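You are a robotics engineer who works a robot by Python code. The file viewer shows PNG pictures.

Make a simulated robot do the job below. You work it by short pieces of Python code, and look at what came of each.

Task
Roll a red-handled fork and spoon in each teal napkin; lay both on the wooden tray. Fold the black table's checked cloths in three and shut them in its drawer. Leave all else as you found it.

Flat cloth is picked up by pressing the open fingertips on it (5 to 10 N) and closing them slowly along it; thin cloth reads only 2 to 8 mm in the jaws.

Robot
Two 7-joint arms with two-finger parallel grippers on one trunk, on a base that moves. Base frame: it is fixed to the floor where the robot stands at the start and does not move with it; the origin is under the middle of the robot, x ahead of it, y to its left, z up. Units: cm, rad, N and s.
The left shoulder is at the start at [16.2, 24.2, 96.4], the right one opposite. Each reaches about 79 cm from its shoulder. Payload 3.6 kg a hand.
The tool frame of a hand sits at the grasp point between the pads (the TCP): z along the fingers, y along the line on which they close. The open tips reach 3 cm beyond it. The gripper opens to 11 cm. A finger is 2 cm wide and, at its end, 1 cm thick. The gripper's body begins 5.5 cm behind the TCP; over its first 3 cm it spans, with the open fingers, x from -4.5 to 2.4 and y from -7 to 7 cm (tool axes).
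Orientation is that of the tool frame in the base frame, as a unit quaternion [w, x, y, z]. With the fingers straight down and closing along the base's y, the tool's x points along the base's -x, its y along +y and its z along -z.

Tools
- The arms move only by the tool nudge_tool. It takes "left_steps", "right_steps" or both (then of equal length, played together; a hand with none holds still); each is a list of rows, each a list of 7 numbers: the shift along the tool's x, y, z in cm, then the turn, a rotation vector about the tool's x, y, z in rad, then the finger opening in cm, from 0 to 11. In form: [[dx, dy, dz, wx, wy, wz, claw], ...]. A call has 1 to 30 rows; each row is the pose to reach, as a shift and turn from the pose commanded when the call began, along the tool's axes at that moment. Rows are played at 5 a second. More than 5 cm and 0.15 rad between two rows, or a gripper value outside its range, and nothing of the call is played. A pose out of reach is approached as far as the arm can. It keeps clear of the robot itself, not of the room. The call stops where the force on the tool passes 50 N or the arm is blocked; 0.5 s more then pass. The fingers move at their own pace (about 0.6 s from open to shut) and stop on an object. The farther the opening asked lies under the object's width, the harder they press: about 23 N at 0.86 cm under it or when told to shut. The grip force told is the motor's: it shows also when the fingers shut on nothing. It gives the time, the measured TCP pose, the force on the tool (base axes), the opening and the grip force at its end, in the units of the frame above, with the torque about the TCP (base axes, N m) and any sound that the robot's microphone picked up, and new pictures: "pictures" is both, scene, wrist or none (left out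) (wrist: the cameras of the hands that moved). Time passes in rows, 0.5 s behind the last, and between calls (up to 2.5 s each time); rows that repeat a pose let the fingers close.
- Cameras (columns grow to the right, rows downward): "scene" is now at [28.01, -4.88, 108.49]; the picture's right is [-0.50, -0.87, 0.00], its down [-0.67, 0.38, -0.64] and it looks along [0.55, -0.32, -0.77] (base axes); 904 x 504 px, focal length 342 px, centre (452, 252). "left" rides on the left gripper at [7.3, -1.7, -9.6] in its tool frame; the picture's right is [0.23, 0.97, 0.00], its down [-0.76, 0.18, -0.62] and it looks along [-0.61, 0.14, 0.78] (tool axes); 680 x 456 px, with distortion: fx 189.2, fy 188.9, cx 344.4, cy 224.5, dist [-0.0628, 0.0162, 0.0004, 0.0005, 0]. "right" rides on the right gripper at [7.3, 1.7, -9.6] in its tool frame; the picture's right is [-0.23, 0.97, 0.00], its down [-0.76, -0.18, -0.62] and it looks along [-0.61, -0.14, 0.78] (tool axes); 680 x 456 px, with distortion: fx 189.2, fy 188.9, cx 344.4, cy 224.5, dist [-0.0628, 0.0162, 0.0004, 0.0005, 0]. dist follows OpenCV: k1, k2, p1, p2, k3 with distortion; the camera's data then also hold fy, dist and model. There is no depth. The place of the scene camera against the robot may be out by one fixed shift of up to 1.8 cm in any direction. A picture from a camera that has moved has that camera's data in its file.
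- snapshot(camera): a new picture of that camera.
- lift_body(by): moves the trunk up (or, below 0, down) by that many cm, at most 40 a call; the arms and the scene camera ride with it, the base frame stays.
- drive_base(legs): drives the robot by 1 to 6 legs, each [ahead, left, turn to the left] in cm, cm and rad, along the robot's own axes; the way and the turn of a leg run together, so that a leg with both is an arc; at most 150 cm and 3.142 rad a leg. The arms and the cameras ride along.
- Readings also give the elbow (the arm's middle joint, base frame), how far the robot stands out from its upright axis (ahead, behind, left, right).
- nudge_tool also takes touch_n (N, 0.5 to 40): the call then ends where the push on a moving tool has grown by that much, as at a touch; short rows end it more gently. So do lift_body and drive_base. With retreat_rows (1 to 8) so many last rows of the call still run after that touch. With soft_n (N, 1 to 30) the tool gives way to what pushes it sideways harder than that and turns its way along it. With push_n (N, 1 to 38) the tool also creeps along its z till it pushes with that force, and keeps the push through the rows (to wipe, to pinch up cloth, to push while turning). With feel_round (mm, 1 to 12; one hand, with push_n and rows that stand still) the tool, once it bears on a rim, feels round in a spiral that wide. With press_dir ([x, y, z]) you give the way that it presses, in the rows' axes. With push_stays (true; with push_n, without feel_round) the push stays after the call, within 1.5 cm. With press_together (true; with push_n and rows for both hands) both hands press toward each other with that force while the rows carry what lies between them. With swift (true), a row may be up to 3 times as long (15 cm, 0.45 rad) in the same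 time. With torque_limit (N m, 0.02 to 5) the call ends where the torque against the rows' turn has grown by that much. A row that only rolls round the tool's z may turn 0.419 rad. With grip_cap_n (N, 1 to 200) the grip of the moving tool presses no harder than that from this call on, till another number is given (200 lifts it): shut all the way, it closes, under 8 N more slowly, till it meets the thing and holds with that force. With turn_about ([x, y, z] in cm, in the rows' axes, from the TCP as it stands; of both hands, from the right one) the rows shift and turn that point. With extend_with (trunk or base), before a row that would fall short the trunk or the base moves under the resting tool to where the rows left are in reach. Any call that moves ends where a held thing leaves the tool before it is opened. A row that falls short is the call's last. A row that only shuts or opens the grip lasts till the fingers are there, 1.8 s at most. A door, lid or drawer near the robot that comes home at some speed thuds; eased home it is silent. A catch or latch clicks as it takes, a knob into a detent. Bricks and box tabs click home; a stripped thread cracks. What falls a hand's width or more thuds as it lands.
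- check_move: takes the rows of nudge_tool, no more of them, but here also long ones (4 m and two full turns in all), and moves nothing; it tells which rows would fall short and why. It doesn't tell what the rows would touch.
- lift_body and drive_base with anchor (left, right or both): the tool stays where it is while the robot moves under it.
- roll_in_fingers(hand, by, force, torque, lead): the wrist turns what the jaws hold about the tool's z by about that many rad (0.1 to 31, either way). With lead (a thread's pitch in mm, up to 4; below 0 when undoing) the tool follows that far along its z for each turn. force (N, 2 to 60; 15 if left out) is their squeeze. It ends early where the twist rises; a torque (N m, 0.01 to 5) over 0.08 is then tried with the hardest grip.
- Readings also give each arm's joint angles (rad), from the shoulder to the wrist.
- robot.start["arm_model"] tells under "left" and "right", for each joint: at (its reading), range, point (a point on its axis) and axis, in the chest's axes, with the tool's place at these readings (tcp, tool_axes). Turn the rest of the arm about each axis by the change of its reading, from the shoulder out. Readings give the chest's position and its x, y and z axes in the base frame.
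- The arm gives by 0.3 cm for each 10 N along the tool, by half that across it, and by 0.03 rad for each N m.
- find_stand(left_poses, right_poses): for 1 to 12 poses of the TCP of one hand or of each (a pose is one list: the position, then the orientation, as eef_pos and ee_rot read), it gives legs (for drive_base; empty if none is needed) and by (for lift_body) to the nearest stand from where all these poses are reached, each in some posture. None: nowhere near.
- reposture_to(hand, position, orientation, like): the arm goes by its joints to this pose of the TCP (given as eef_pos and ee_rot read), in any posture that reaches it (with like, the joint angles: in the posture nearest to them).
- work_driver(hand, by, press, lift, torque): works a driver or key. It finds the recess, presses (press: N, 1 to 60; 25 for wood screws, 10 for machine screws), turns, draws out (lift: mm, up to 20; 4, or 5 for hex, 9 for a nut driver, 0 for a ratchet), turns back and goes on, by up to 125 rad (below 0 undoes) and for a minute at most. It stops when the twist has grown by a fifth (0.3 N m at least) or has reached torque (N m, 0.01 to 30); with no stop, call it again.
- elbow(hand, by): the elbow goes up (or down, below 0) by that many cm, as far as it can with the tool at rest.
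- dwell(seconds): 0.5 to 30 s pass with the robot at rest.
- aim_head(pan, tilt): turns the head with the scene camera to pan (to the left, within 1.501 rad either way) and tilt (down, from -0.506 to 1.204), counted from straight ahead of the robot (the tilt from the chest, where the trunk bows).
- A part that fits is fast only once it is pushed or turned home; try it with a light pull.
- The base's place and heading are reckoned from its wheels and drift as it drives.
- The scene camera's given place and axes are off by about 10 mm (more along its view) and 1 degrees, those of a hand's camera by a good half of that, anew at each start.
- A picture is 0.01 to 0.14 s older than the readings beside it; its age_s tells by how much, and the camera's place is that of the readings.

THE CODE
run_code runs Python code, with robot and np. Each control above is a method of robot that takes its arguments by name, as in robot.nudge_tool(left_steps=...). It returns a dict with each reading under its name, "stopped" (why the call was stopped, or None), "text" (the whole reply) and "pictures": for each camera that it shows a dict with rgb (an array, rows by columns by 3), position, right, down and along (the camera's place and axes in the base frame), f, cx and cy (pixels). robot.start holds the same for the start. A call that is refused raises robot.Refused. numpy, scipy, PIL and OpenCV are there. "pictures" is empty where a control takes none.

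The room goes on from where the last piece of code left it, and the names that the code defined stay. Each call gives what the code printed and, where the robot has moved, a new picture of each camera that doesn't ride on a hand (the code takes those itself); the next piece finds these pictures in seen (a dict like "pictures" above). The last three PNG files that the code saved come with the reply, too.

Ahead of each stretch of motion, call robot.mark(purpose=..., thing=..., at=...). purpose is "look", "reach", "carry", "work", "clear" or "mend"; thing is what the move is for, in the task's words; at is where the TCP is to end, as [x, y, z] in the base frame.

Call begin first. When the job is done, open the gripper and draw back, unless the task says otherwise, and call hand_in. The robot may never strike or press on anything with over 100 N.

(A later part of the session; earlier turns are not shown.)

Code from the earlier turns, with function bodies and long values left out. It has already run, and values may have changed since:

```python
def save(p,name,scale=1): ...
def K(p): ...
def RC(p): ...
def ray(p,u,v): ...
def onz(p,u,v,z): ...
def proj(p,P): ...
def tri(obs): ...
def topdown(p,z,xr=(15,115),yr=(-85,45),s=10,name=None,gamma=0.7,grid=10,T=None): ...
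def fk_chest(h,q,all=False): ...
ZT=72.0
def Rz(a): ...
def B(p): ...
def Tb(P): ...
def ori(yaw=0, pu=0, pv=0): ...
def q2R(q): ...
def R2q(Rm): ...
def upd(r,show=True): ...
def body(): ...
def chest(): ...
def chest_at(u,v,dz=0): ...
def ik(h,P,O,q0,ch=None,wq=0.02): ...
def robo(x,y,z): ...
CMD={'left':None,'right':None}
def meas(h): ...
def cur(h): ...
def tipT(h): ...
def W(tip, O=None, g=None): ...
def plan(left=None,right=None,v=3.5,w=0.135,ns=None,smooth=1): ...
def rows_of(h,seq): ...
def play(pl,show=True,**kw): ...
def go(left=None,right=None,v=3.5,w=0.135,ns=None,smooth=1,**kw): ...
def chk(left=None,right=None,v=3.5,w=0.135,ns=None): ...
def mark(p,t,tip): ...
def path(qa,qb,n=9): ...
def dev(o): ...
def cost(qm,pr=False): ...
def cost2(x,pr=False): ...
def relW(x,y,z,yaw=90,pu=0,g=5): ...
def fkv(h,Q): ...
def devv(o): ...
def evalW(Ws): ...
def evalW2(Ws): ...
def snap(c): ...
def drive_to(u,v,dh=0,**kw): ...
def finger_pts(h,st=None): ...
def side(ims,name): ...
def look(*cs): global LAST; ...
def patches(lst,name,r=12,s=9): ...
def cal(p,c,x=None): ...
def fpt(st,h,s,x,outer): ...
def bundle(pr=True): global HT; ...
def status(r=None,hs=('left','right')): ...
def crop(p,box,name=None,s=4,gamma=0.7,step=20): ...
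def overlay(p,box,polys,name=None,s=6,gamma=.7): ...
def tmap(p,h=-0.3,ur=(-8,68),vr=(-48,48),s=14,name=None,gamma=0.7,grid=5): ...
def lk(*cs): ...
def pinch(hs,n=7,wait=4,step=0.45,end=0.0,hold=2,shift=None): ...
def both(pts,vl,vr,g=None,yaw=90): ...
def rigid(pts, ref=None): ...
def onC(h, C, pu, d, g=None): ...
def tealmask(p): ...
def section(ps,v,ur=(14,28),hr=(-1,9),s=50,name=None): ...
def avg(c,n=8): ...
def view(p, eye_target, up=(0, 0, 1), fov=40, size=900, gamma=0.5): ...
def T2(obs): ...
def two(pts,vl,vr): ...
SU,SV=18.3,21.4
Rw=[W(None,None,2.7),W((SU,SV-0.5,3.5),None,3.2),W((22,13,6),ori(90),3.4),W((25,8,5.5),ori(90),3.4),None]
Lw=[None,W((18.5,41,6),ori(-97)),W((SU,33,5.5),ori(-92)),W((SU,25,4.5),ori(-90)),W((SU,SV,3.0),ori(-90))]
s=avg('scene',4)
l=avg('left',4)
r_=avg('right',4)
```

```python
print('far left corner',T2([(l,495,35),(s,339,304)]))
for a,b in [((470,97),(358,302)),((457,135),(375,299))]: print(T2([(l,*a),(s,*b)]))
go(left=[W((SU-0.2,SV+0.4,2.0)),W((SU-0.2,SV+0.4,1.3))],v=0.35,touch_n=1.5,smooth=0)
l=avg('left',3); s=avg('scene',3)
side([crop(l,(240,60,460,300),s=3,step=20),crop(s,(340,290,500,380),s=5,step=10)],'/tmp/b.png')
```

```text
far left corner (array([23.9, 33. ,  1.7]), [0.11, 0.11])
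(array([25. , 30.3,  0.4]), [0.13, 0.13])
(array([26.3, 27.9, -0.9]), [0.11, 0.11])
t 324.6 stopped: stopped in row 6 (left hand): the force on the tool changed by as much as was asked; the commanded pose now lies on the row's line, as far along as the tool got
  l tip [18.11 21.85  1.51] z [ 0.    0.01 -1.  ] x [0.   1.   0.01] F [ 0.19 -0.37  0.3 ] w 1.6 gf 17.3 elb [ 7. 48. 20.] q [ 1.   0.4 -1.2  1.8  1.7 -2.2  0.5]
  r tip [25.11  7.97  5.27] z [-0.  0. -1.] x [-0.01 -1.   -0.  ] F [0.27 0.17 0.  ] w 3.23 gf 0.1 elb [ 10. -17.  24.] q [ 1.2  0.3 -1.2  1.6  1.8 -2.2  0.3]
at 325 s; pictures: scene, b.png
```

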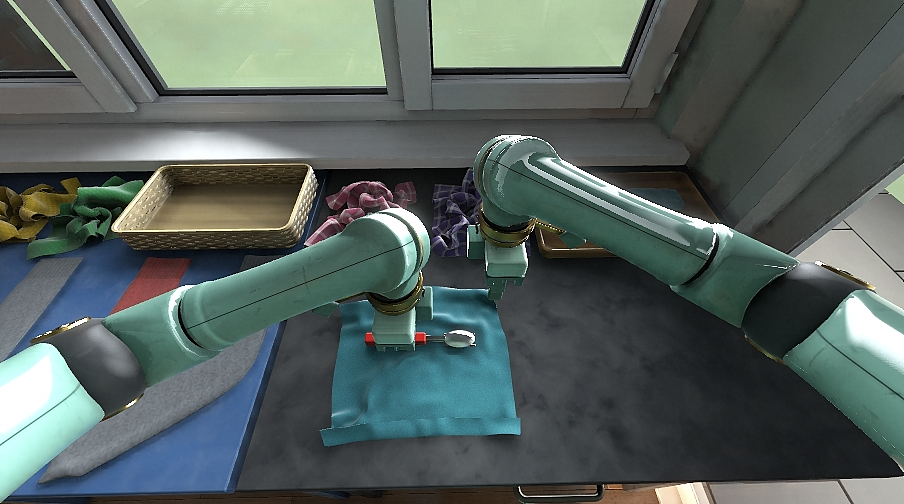

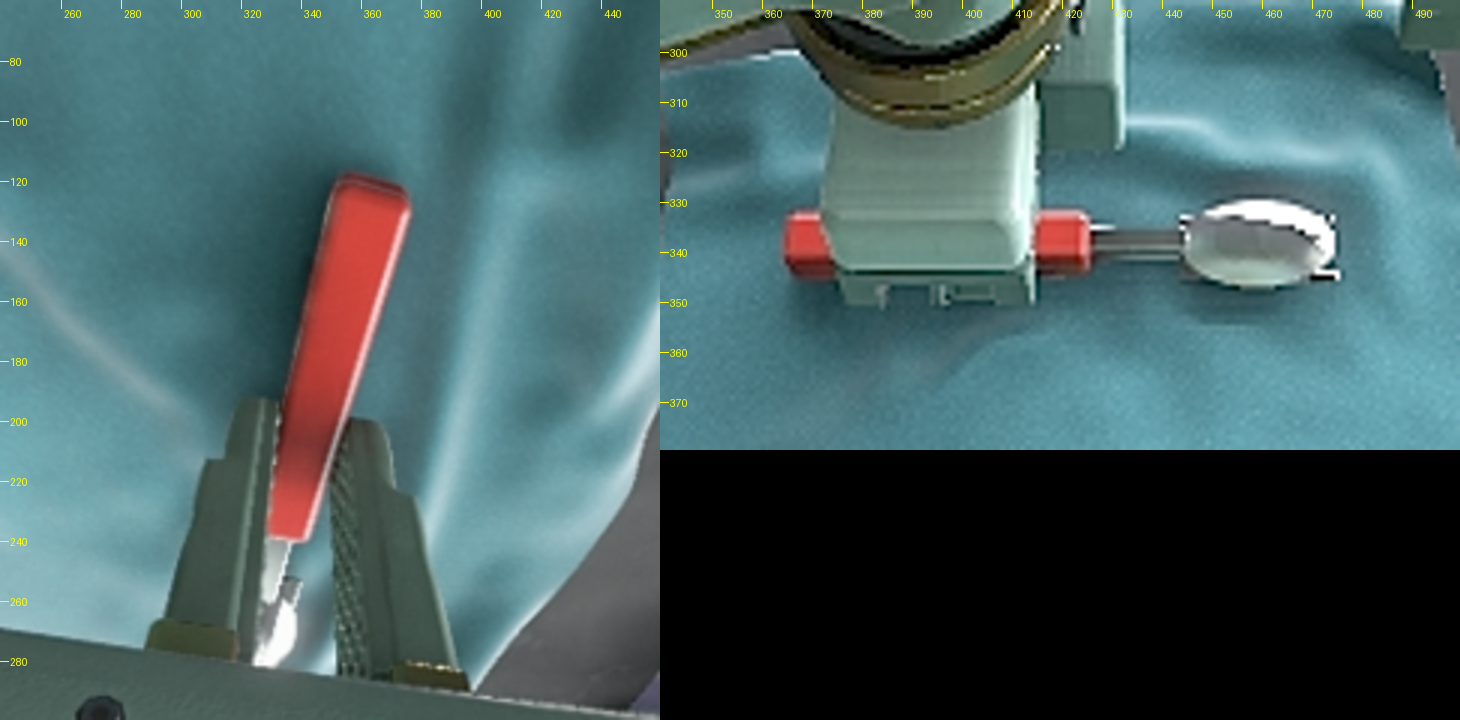

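```python
CMD['left']=None
mark('reach','teal napkin (far edge)',(22.9,29.6,0.4))
Lw=[W(None,None,2.7),W((SU-0.2,SV+0.8,4.2),None,3.2),W((21.5,27.5,4.5),ori(-90),3.4),W((23.0,29.6,2.8),ori(-90),3.4),W((23.0,29.6,0.85))]
Rw=[None,None,W((25,8.6,4),ori(90),3.4),W((25.1,9.0,2.4),ori(90),3.4),W((25.1,9.0,0.3))]
go(left=Lw,right=Rw,v=[2,2,3,2,1.2],ns=[2,0,0,0,0])
l=avg('left',3); r_=avg('right',3)
side([crop(l,(240,100,460,300),s=3,step=20),crop(r_,(240,100,460,300),s=3,step=20)],'/tmp/b.png')
```

```text
t 327.3 stopped: None
  l tip [22.94 29.62  0.83] z [ 0. -0. -1.] x [ 0.  1. -0.] F [-0.05 -0.22  0.7 ] w 3.23 gf 0.0 elb [ 6. 53. 20.] q [ 1.   0.5 -1.   1.8  1.6 -2.1  0.2]
  r tip [25.21  8.98  0.03] z [-0.  0. -1.] x [-0. -1. -0.] F [ 0.19  0.05 -0.1 ] w 3.23 gf 0.1 elb [  9. -15.  21.] q [ 1.1  0.3 -1.2  1.5  1.6 -2.1  0.2]
at 327 s; pictures: scene, b.png
```

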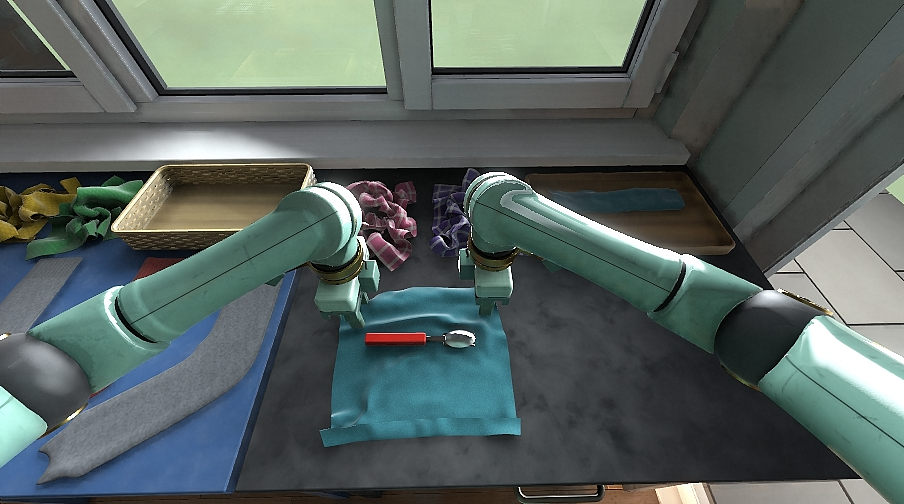

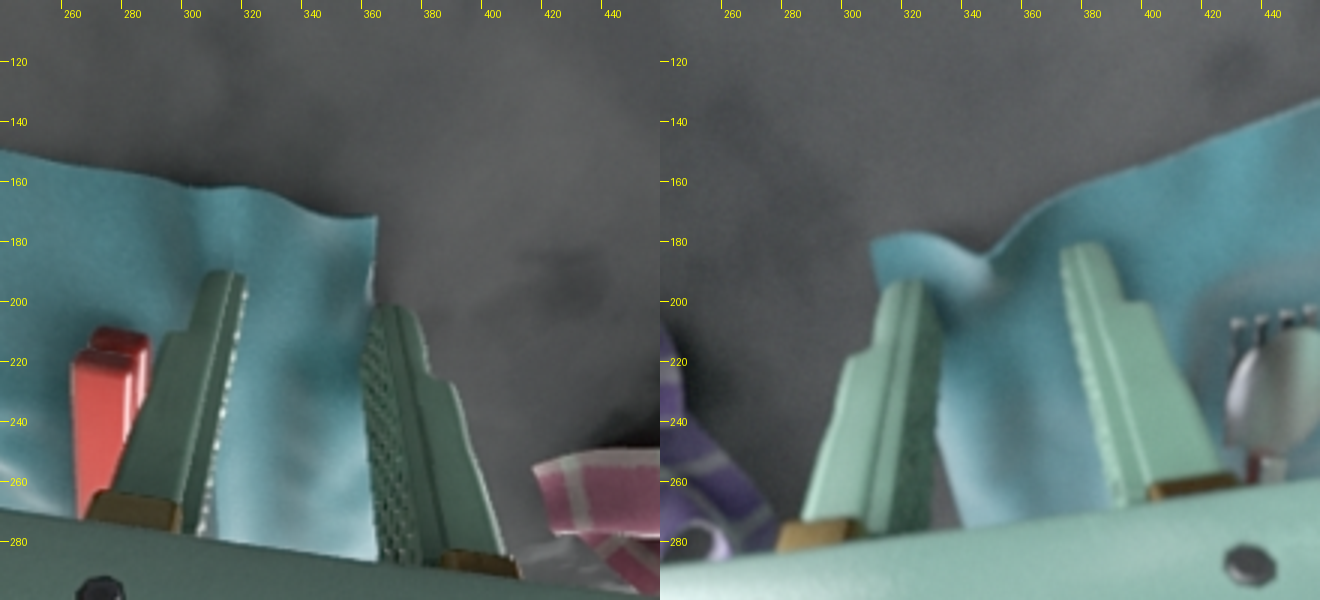

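```python
l=avg('left',8); crop(l,(330,160,400,290),'/tmp/b.png',s=8,step=10,gamma=0.9)
for px in [(365,172),(363,195),(360,235),(365,280)]: print(px,Tb(onz(l,*px,ZT+0.4)),Tb(onz(l,*px,ZT+1.2)))
```

```text
(365, 172) [24.02 32.55  0.4 ] [23.85 32.85  1.2 ]
(363, 195) [24.41 30.74  0.4 ] [24.21 31.16  1.2 ]
(360, 235) [25.31 26.77  0.4 ] [25.05 27.44  1.2 ]
(365, 280) [27.73 20.39  0.4 ] [27.33 21.46  1.2 ]
at 327 s; pictures: b.png
```

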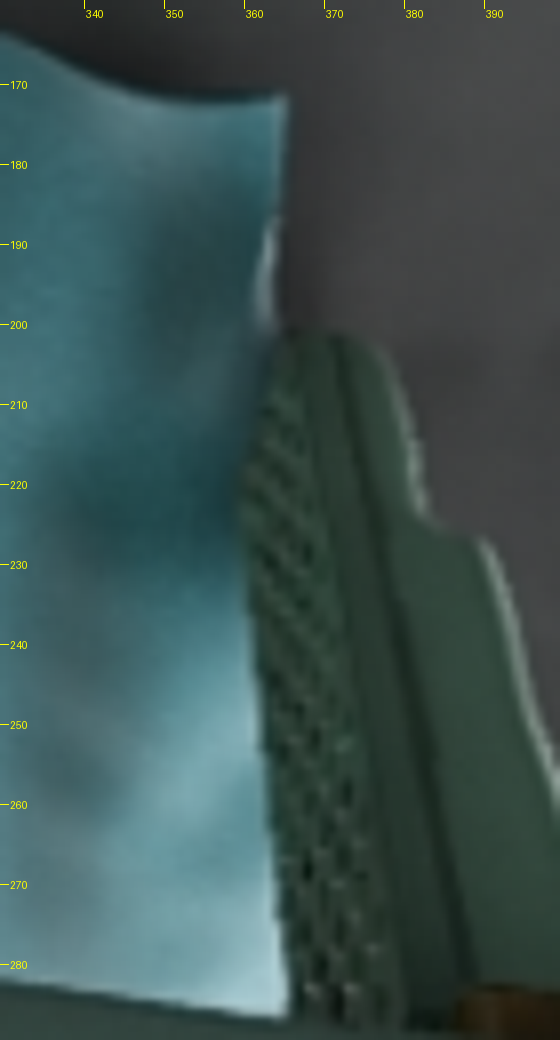

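```python
go(left=[W((22.7,29.3,0.65))],v=0.5,show=False)
pinch(['left','right'],wait=3,step=0.45,n=7.5)
l=avg('left',3); r_=avg('right',3); s=avg('scene',3)
side([crop(l,(240,100,460,300),s=3,step=20),crop(r_,(240,100,460,300),s=3,step=20)],'/tmp/b.png')
tmap(s,0.1,(0,34),(0,38),s=22,name='/tmp/a.png',grid=2)
```

```text
t 331.2 stopped: None
  l tip [22.67 29.23  0.43] z [ 0.01 -0.   -1.  ] x [-0.  1. -0.] F [-0.16 -1.48  8.2 ] w 0.2 gf 23.1 elb [ 6. 53. 20.] q [ 1.   0.5 -1.1  1.8  1.6 -2.1  0.2]
  r tip [25.22  9.03 -0.2 ] z [ 0.  0. -1.] x [-0.01 -1.   -0.  ] F [-1.09 -0.16  7.7 ] w 0.2 gf 23.3 elb [  9. -15.  21.] q [ 1.1  0.3 -1.2  1.5  1.6 -2.   0.2]
  extra {'left_mean force': [0.81, -0.48, 6.79], 'right_mean force': [-0.38, 0.01, 6.87]}
at 331 s; pictures: scene, b.png, a.png
```

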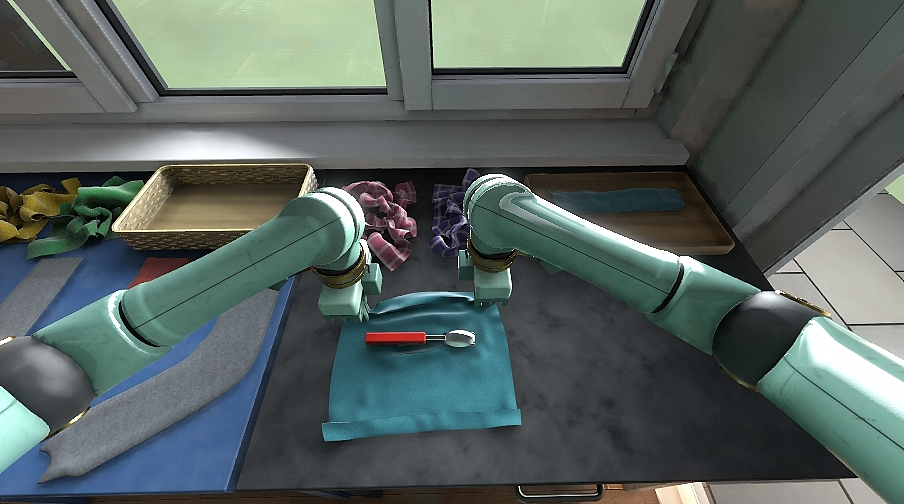

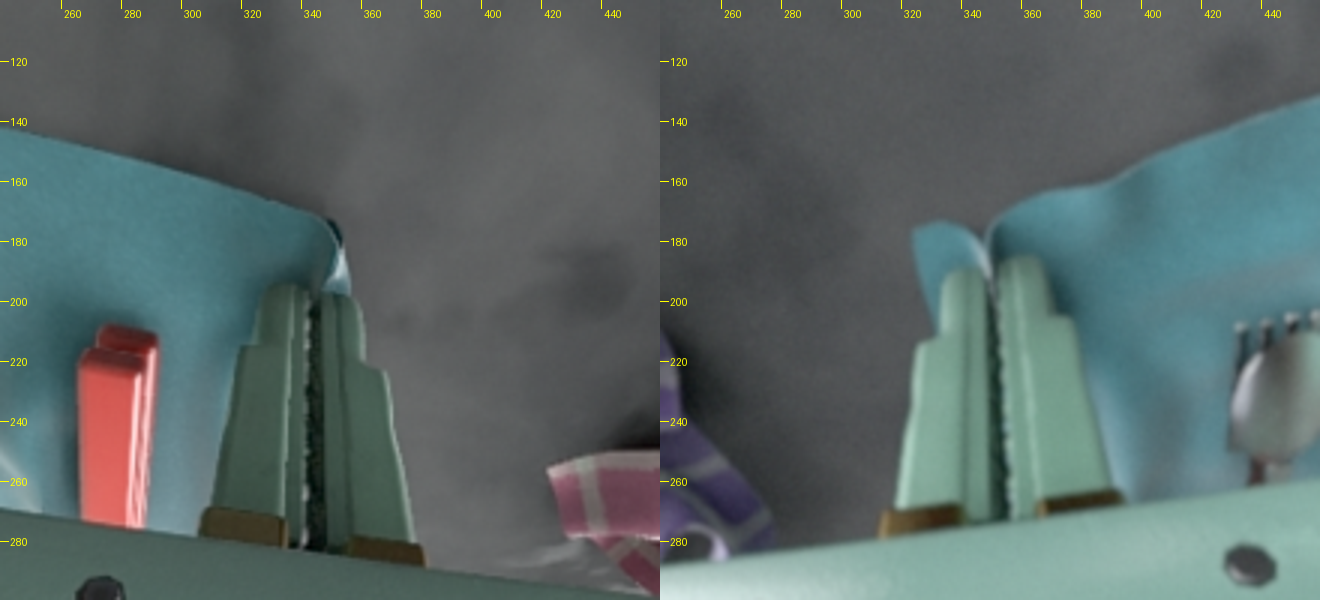

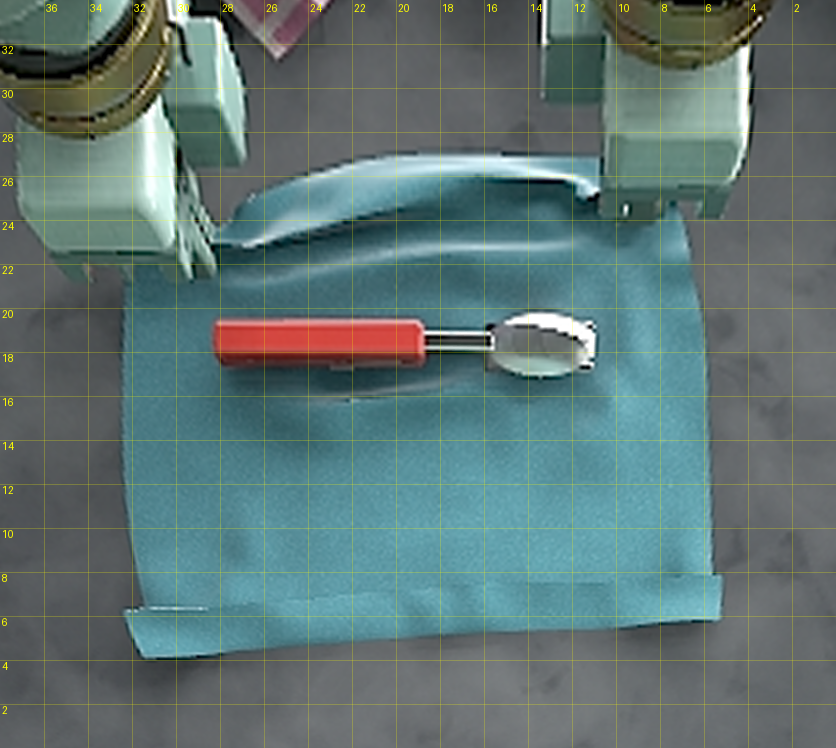

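```python
CMD['left']=CMD['right']=None
mark('work','teal napkin (fold the flap over the fork and spoon)',(17,29.3,2.6))
Lw=[W((21.9,29.3,2.4),ori(-90,10)),W((19.6,29.3,3.9),ori(-90,28)),W((16.9,29.3,2.7),ori(-90,45))]
Rw=[W((23.8,9,3.2),ori(90,10)),W((19.8,9,4.6),ori(90,28)),W((15.8,9,1.9),ori(90,45))]
go(left=Lw,right=Rw,v=1.4,w=0.11)
l=avg('left',3); r_=avg('right',3); s=avg('scene',3)
side([crop(l,(240,100,460,300),s=3,step=20),crop(r_,(240,100,460,300),s=3,step=20)],'/tmp/b.png')
tmap(s,1.0,(0,34),(0,38),s=22,name='/tmp/a.png',grid=2)
```

```text
t 334.0 stopped: None
  l tip [16.88 29.35  2.39] z [ 0.7   0.   -0.71] x [-0.  1.  0.] F [ 0.7  -0.35  0.9 ] w 0.2 gf 23.4 elb [-4. 58. 17.] q [ 0.6  0.7 -1.3  2.3  0.4 -1.9  0.5]
  r tip [15.7   8.94  1.67] z [ 0.71  0.   -0.71] x [ 0. -1. -0.] F [ 0.95  0.74 -0.9 ] w 0.2 gf 22.9 elb [  1. -20.  16.] q [ 0.8  0.5 -1.6  2.2  0.6 -2.1  0.7]
at 334 s; pictures: scene, b.png, a.png
```

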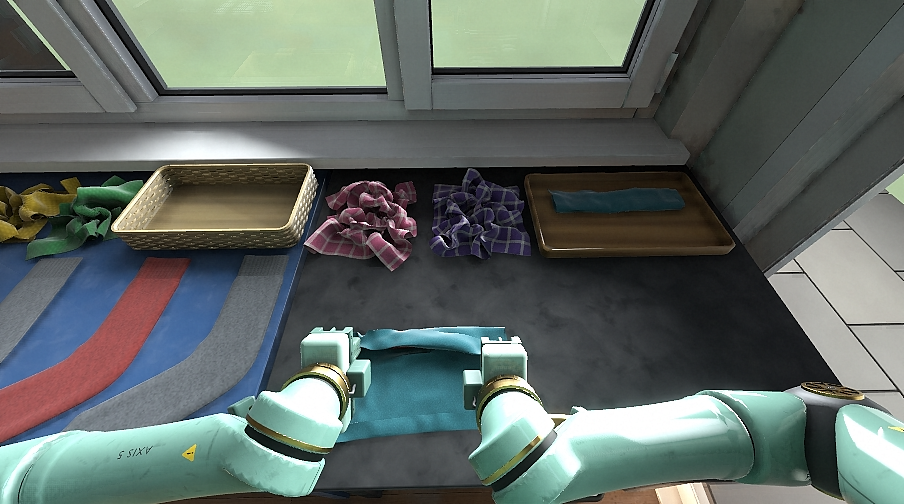

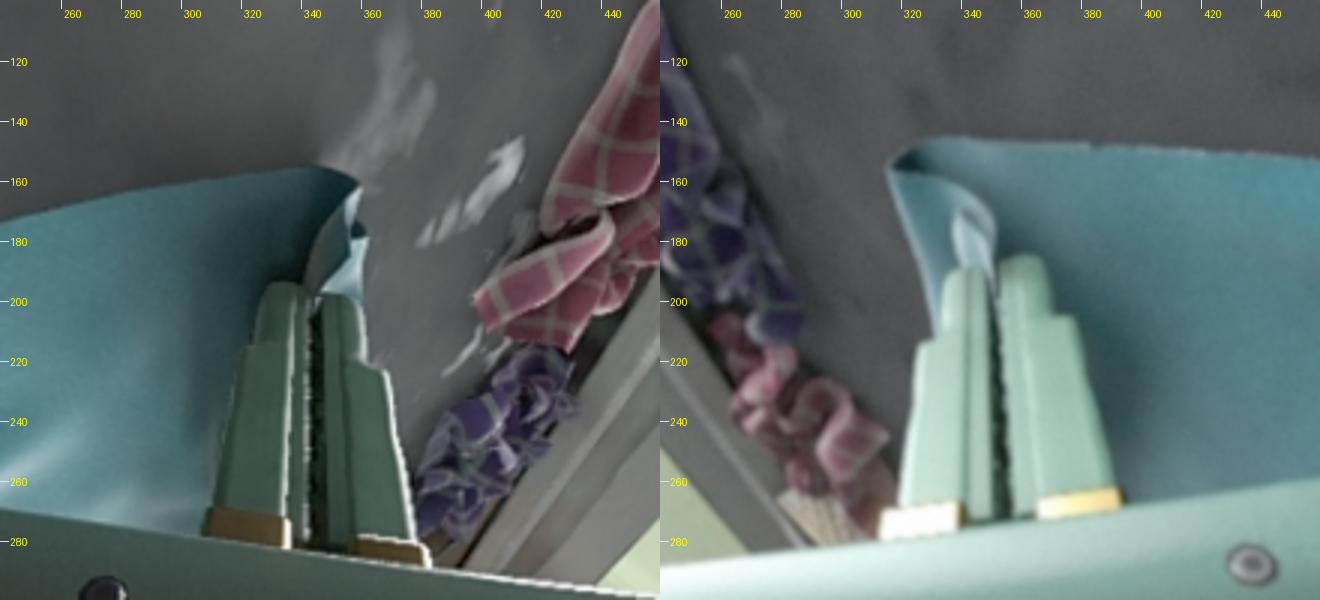

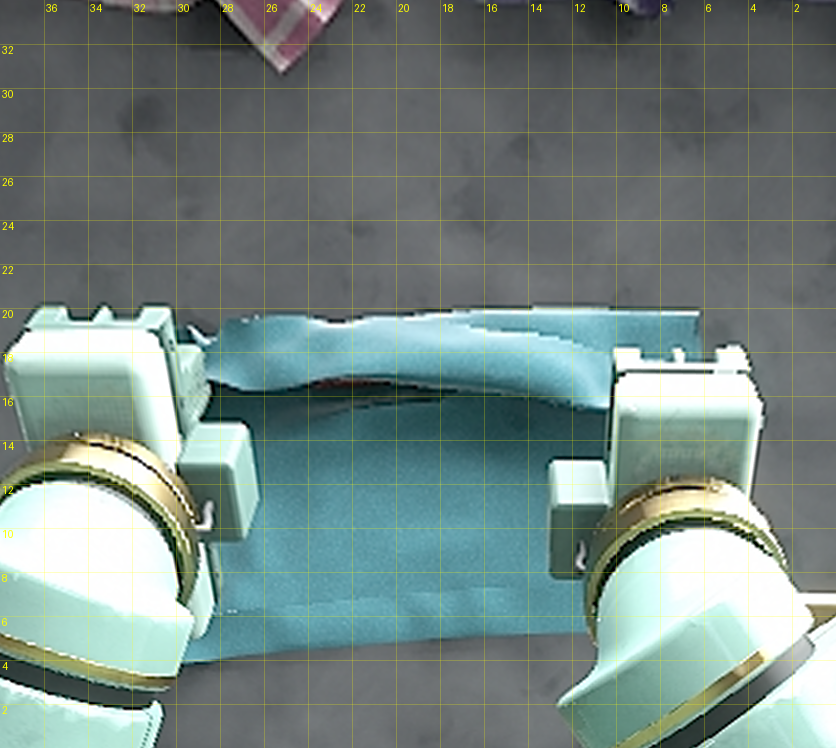

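```python
go(left=[W((16.1,29.3,2.2)),W((15.9,29.3,2.3),None,2.0)],right=[W((15.2,9,1.55)),W((15.0,9,1.7),None,2.0)],v=0.5,ns=[2,3],smooth=0,show=False)
mark('reach','teal napkin (near edge)',(6.4,29.3,0.4))
Lw=[W((13.2,29.3,4.0),ori(-90,38),3.0),W((9,29.3,4.4),ori(-90,15),3.4),W((6.5,29.3,3.0),ori(-90,0),3.4)]
Rw=[W((12.5,9,3.5),ori(90,38),3.0),W((9.5,9,4),ori(90,15),3.4),W((7.6,9,2.6),ori(90,0),3.4)]
go(left=Lw,right=Rw,v=2)
l=avg('left',3); r_=avg('right',3); s=avg('scene',3)
side([crop(l,(280,100,560,300),s=2.6,step=20),crop(r_,(140,100,420,300),s=2.6,step=20)],'/tmp/b.png')
tmap(s,1.0,(0,34),(0,38),s=22,name='/tmp/a.png',grid=2)
```

```text
t 340.8 stopped: None
  l tip [ 6.44 29.41  2.82] z [-0.01  0.   -1.  ] x [0. 1. 0.] F [ 0.05 -0.19  0.5 ] w 3.4 gf 0.1 elb [-1. 56. 17.] q [ 0.7  0.6 -1.1  2.4  1.8 -2.5  0.8]
  r tip [7.6  8.92 2.42] z [-0. -0. -1.] x [ 0. -1.  0.] F [ 0.49  0.12 -0.1 ] w 3.3 gf 0.1 elb [  7. -20.  21.] q [ 1.1  0.5 -1.5  2.2  1.7 -2.2  0.8]
at 341 s; pictures: scene, b.png, a.png
```

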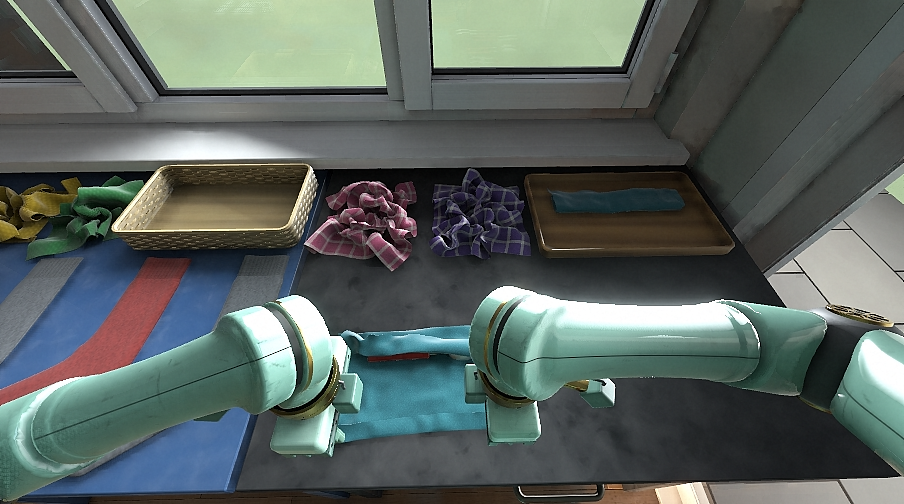

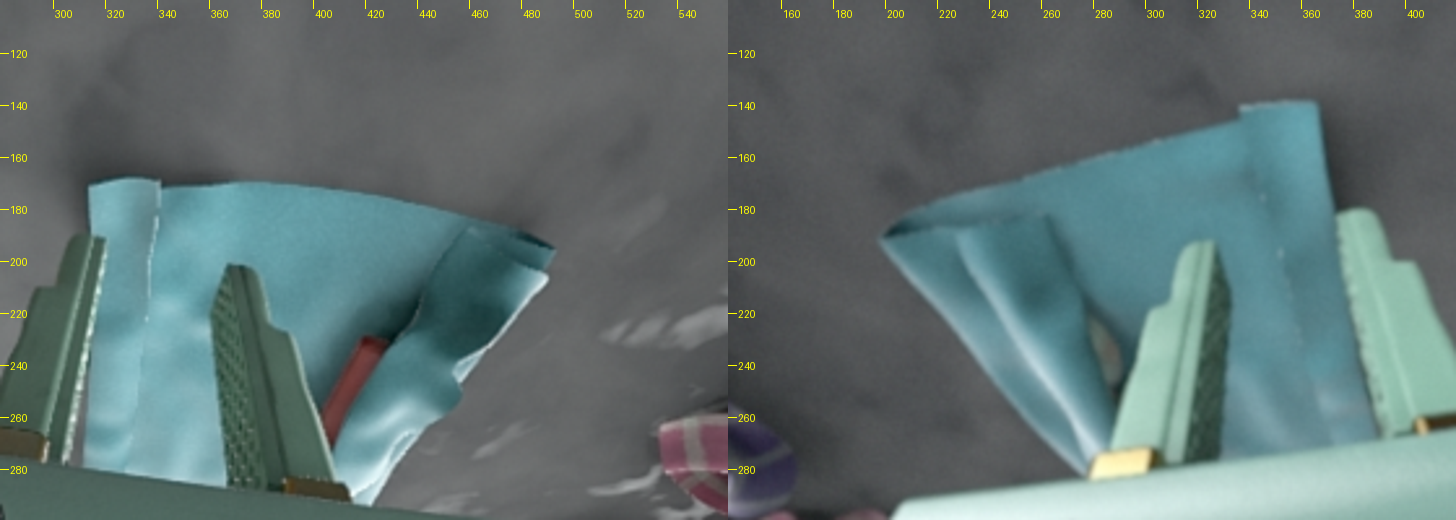

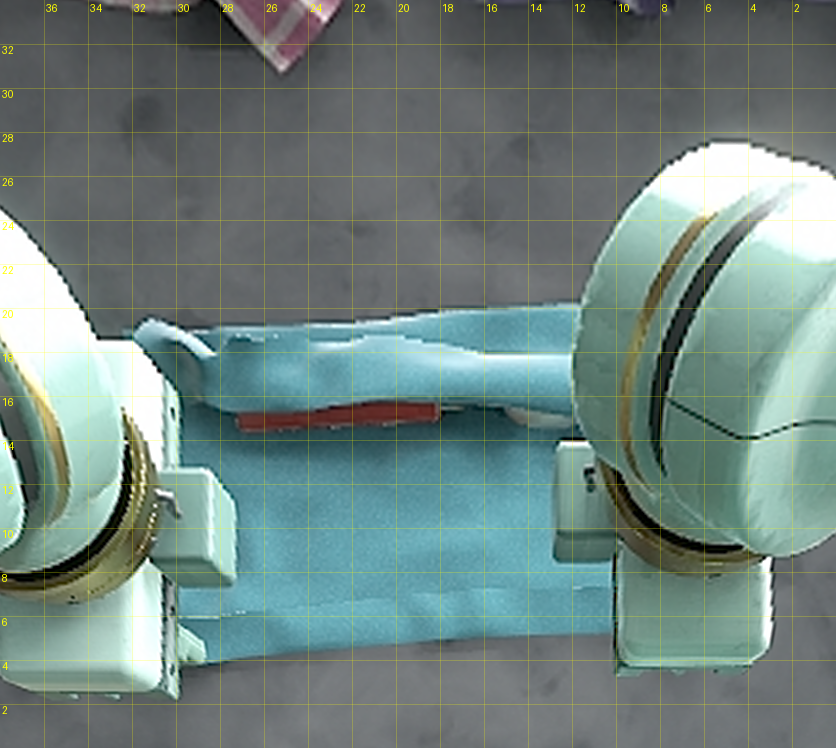

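```python
for px in [(314,172),(313,230),(312,270),(341,170),(336,230)]: print('L',px,Tb(onz(l,*px,ZT+0.5)))
for px in [(365,139),(372,180),(390,262),(336,141),(352,200)]: print('R',px,Tb(onz(r_,*px,ZT+0.0)))
print('spoon end',Tb(onz(l,418,229,ZT+0.5)),Tb(onz(l,402,255,ZT+0.5)),'far fold L',Tb(onz(l,493,195,ZT+0.8)),'R',Tb(onz(r_,198,191,ZT+0.5)))
```

```text
L (314, 172) [ 3.9 30.7  0.5]
L (313, 230) [ 4.6  24.61  0.5 ]
L (312, 270) [ 5.26 18.29  0.5 ]
L (341, 170) [ 6.   31.35  0.5 ]
L (336, 230) [ 6.85 25.13  0.5 ]
R (365, 139) [5.92 5.56 0.  ]
R (372, 180) [5.86 8.92 0.  ]
R (390, 262) [ 5.12 19.84  0.  ]
R (336, 141) [8.02 5.23 0.  ]
R (352, 200) [ 7.86 10.46  0.  ]
spoon end [14.87 27.09  0.5 ] [14.84 23.18  0.5 ] far fold L [19.51 32.39  0.8 ] R [20.4   6.26  0.5 ]
at 341 s; pictures: none, as the robot has not moved
```

```python
go(left=[W((6.35,29.0,0.9))],right=[W((8.05,9.0,0.35))],v=1.2,show=False)
pinch(['left','right'],wait=3,step=0.45,n=7.5)
l=avg('left',3); r_=avg('right',3); s=avg('scene',3)
side([crop(l,(280,100,560,300),s=2.6,step=20),crop(r_,(140,100,420,300),s=2.6,step=20)],'/tmp/b.png')
tmap(s,1.0,(0,34),(0,38),s=22,name='/tmp/a.png',grid=2)
```

```text
t 350.3 stopped: None
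  l tip [ 6.26 29.1   0.46] z [-0.01  0.   -1.  ] x [0.01 1.   0.  ] F [-0.3  -0.89  6.8 ] w 0.5 gf 3.8 elb [-2. 56. 16.] q [ 0.7  0.6 -1.1  2.3  1.6 -2.4  0.7]
  r tip [ 7.98  8.92 -0.16] z [-0.  0. -1.] x [ 0. -1. -0.] F [-0.01  1.33  5.8 ] w 0.33 gf 3.7 elb [  6. -20.  20.] q [ 1.   0.5 -1.4  2.1  1.6 -2.1  0.7]
  extra {'left_mean force': [-0.09, -0.19, 7.17], 'right_mean force': [-0.39, -0.12, 7.22]}
at 350 s; pictures: scene, b.png, a.png
```

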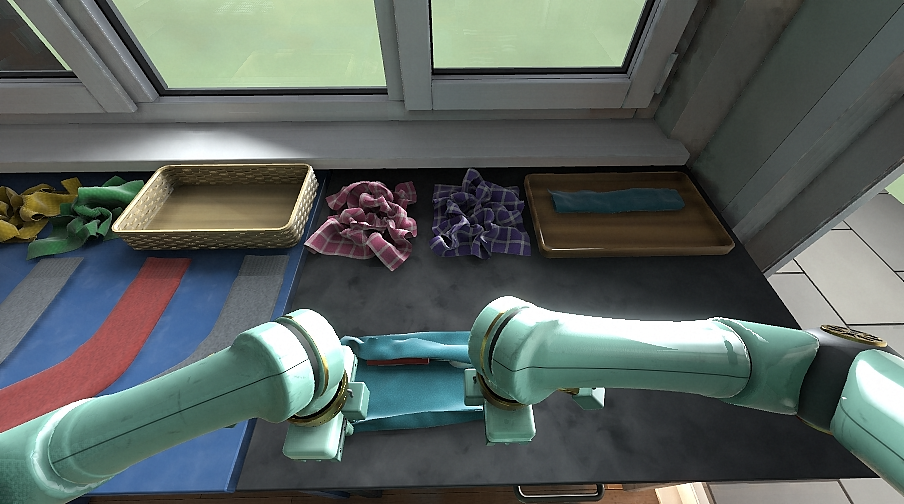

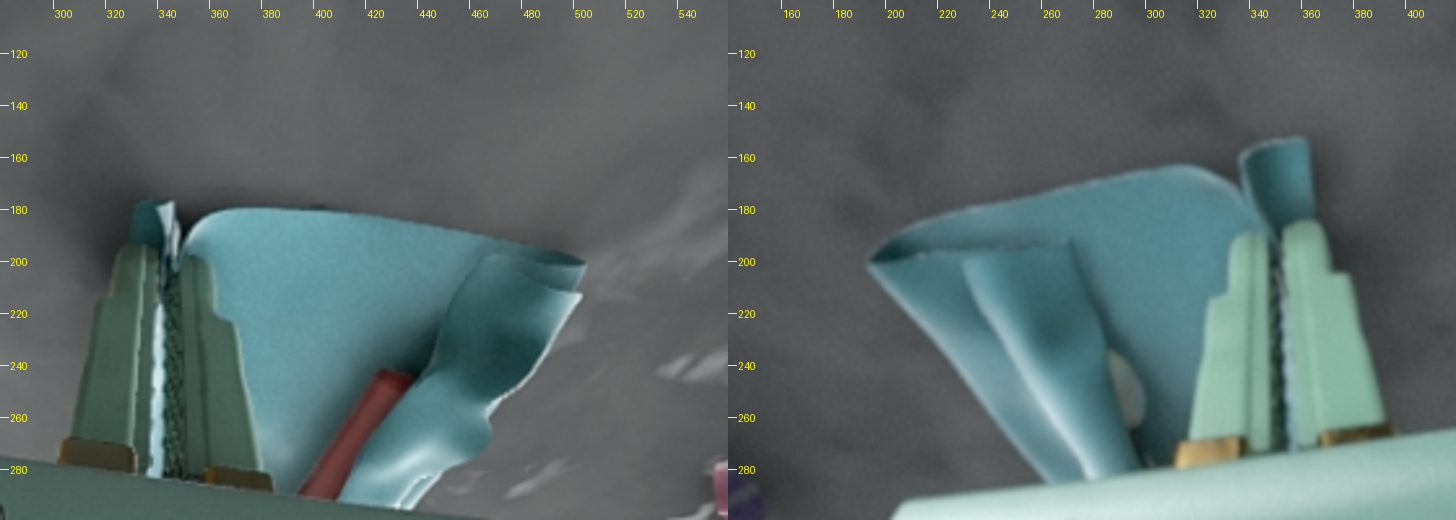

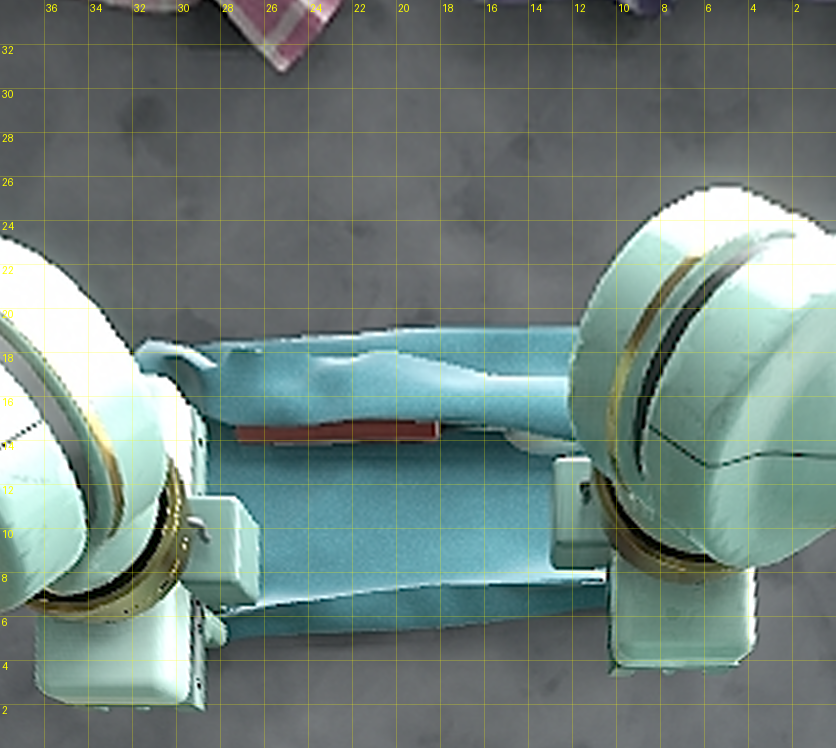

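```python
CMD['left']=CMD['right']=None
mark('work','teal napkin (wrap the tail over the bundle)',(21.8,29,2))
Lw=[W((7.4,29.1,3.8),ori(-90,0)),W((11,29.1,6.8),ori(-90,-4)),W((15.5,29.1,6.7),ori(-90,-12)),W((19.3,29.1,4.4),ori(-90,-20)),W((21.7,29.1,2.1),ori(-90,-26))]
Rw=[W((9.0,8.9,2.8),ori(90,0)),W((12,8.9,5.0),ori(90,-4)),W((15.8,8.9,4.9),ori(90,-12)),W((18.7,8.9,3.3),ori(90,-20)),W((20.6,8.9,1.5),ori(90,-26))]
chk(Lw,Rw)
go(left=Lw,right=Rw,v=[1.6,1.8,1.8,1.4,1.0])
l=avg('left',3); r_=avg('right',3); s=avg('scene',3)
side([crop(l,(220,100,480,300),s=2.8,step=20),crop(r_,(220,100,480,300),s=2.8,step=20)],'/tmp/b.png')
tmap(s,1.0,(0,34),(0,38),s=22,name='/tmp/a.png',grid=2)
```

```text
10 rows: every row is in reach
t 354.2 stopped: None
  l tip [21.8  29.14  1.87] z [-0.43  0.   -0.9 ] x [0. 1. 0.] F [-0.17 -0.56  0.6 ] w 0.25 gf 23.3 elb [10. 48. 23.] q [ 1.1  0.4 -1.1  1.3  2.2 -2.4  0.2]
  r tip [20.58  8.84  1.24] z [-0.44 -0.   -0.9 ] x [-0. -1.  0.] F [-0.41  0.42  0.1 ] w 0.2 gf 22.9 elb [ 11. -13.  24.] q [ 1.2  0.2 -1.3  1.2  2.2 -2.2  0.2]
at 354 s; pictures: scene, b.png, a.png
```

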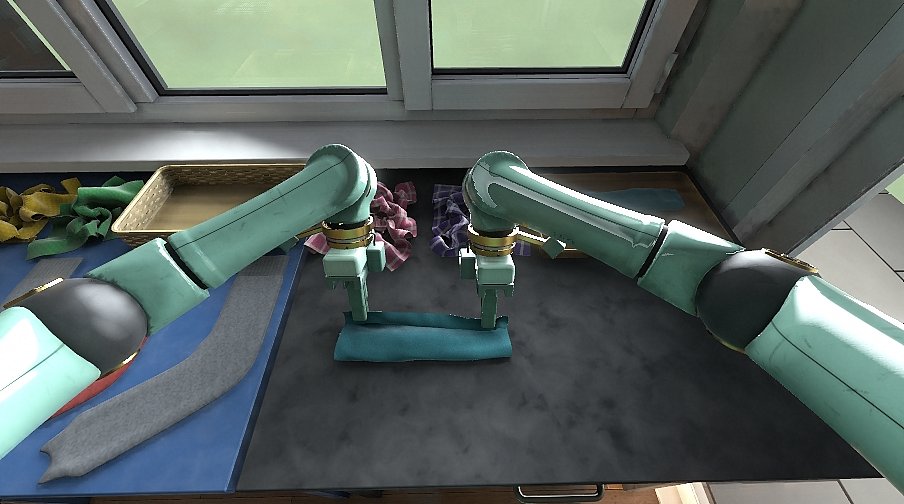

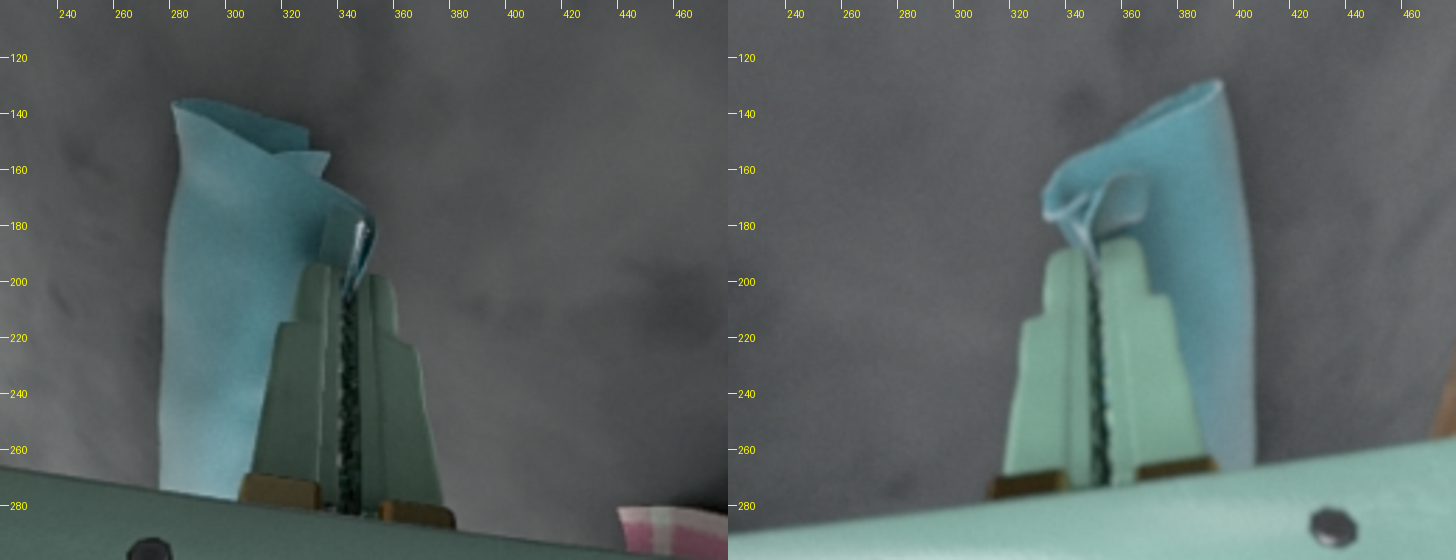

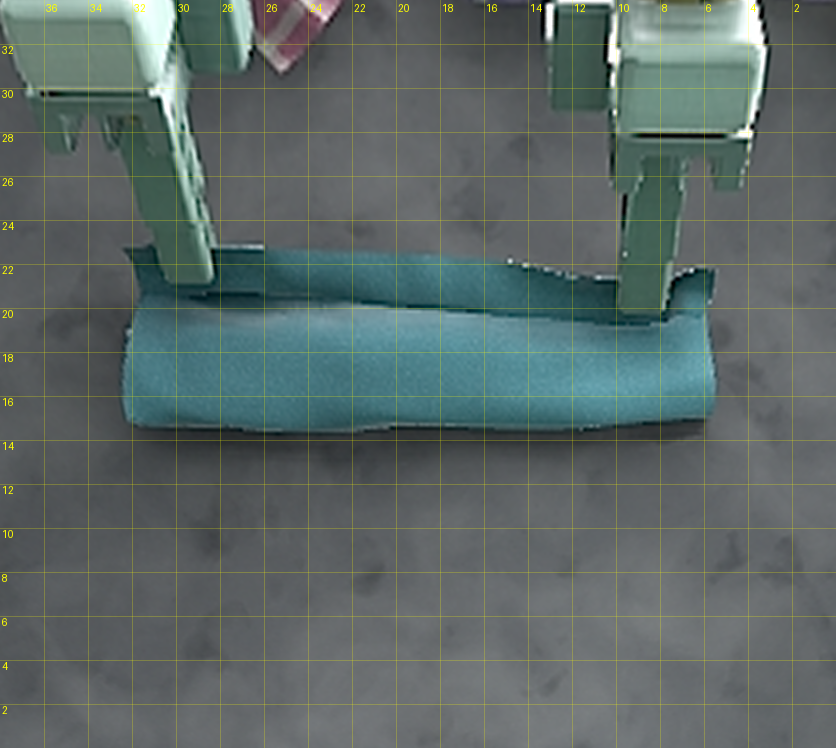

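```python
mark('work','teal napkin (stroke the tail out flat)',(27.3,29.1,1))
Lw=[W((22.2,29.1,1.6),ori(-90,-16),2.2),W((24,29.1,1.05),ori(-90,0)),W((27.3,29.1,1.05),ori(-90,8)),W((27.5,31,5),ori(-90,8),3)]
Rw=[W((21.2,8.9,0.95),ori(90,-16),2.2),W((23,8.9,0.42),ori(90,0)),W((26.2,8.9,0.42),ori(90,8)),W((25,11,5),ori(90,5),4)]
go(left=Lw,right=Rw,v=[1,1,1.1,2.2],ns=[2,0,0,0],show=False)
mark('reach','rolled teal napkin',(17,19.6,0.2))
go(left=[W((25,38,8),ori(-90,8)),W((22,44,11),ori(-90,8))],right=[W((20,16.5,5.5),ori(90,0),6),W((17,19.6,4),ori(90,0),6.6)],v=3)
r_=avg('right',3); s=avg('scene',3)
crop(r_,(200,0,500,300),'/tmp/b.png',s=3,step=20)
tmap(s,1.0,(6,34),(0,38),s=24,name='/tmp/a.png',grid=2)
```

```text
t 358.6 stopped: None
  l tip [21.93 44.04 10.84] z [ 0.14 -0.   -0.99] x [ 0.  1. -0.] F [0.27 0.17 0.4 ] w 3.05 gf 0.2 elb [-1. 64. 26.] q [ 0.9  1.  -0.7  2.1  1.8 -2.2  0.1]
  r tip [17.01 19.6   3.66] z [-0. -0. -1.] x [-0. -1.  0.] F [ 0.46 -0.2  -0.3 ] w 6.42 gf 0.2 elb [11. -8. 23.] q [ 1.2  0.1 -1.4  1.6  1.7 -2.2  0.6]
at 359 s; pictures: scene, b.png, a.png
```

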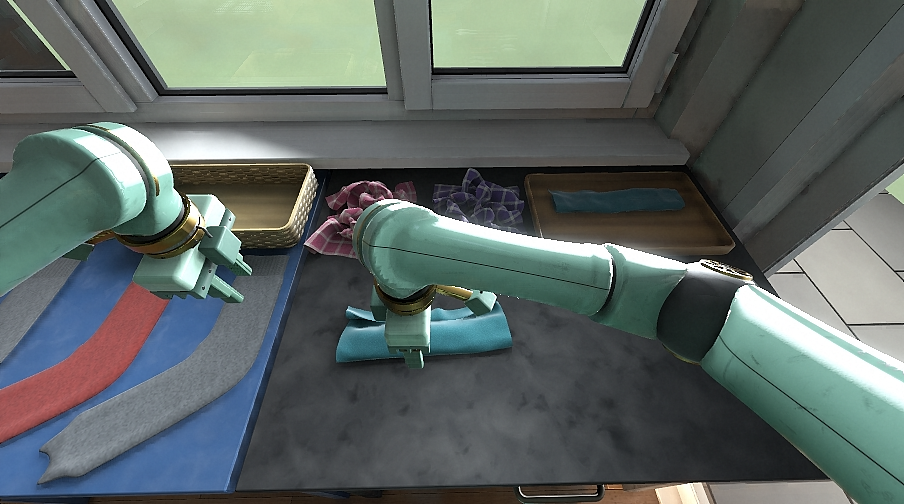

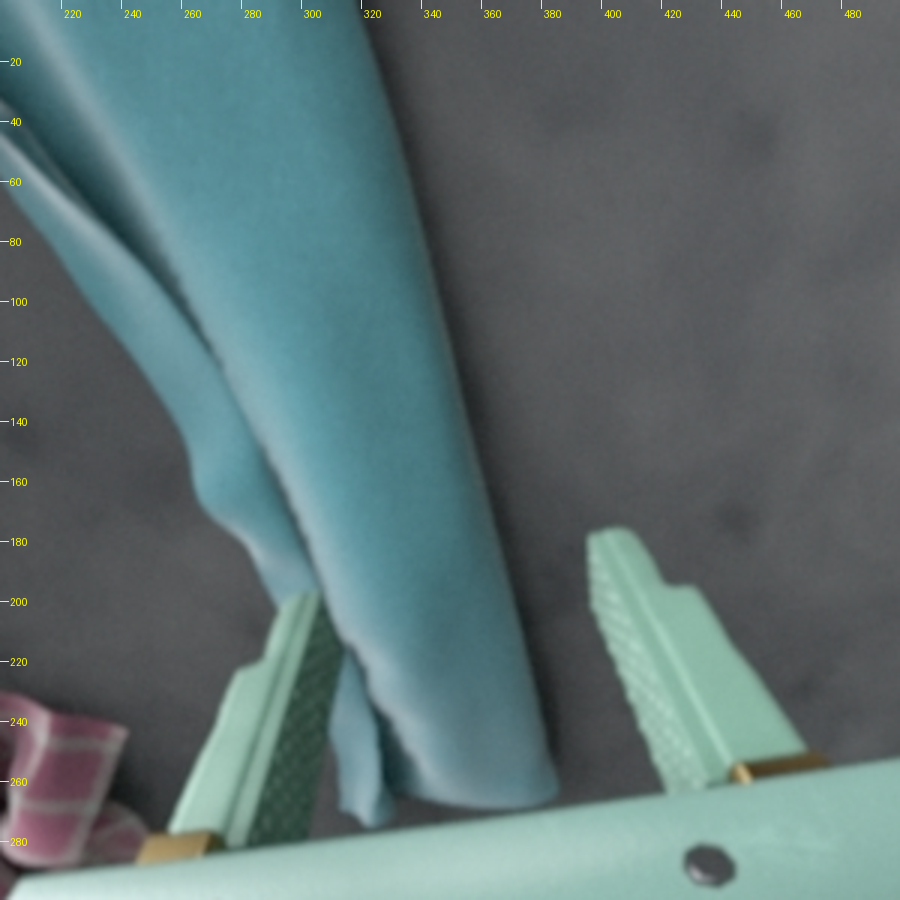

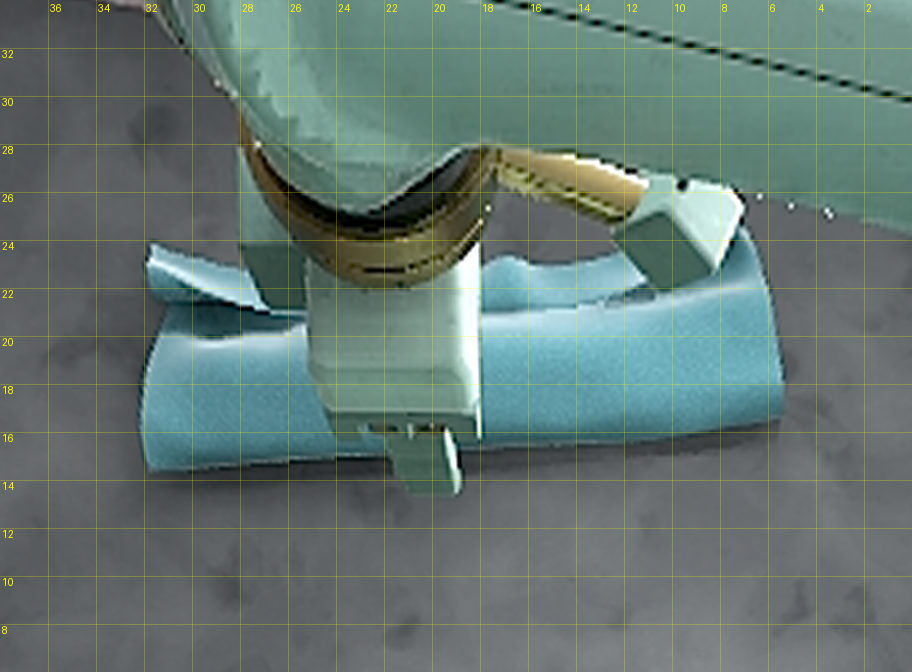

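```python
for px in [(348,120),(365,180),(378,235),(275,125),(300,180),(320,220)]: print(px,Tb(onz(r_,*px,ZT+0.8)),Tb(onz(r_,*px,ZT+1.6)))
go(right=[W((17.65,20.1,2.4),ori(93.5),5.9),W((17.65,20.1,0.12))],v=1.0,touch_n=4)
r_=avg('right',3); crop(r_,(200,0,500,300),'/tmp/b.png',s=3,step=20)
```

```text
(348, 120) [16.28 14.84  0.8 ] [16.26 14.7   1.6 ]
(365, 180) [15.85 19.72  0.8 ] [15.86 19.32  1.6 ]
(378, 235) [15.5  26.31  0.8 ] [15.53 25.56  1.6 ]
(275, 125) [21.49 13.92  0.8 ] [21.2  13.84  1.6 ]
(300, 180) [21.27 18.45  0.8 ] [20.99 18.12  1.6 ]
(320, 220) [20.9  22.98  0.8 ] [20.64 22.41  1.6 ]
t 361.0 stopped: stopped in row 5 (right hand): the force on the tool changed by as much as was asked; the commanded pose now lies on the row's line, as far along as the tool got
  l tip [21.94 44.03 10.83] z [ 0.14  0.   -0.99] x [-0.  1.  0.] F [ 0.36 -0.22  0.1 ] w 3.05 gf 0.0 elb [-1. 64. 26.] q [ 0.9  1.  -0.7  2.1  1.8 -2.2  0.1]
  r tip [17.74 20.14  0.07] z [ 0. -0. -1.] x [ 0.06 -1.    0.  ] F [ 0.87 -0.2   1.3 ] w 5.85 gf 0.3 elb [10. -8. 21.] q [ 1.1  0.1 -1.4  1.5  1.6 -2.1  0.4]
at 361 s; pictures: scene, b.png
```

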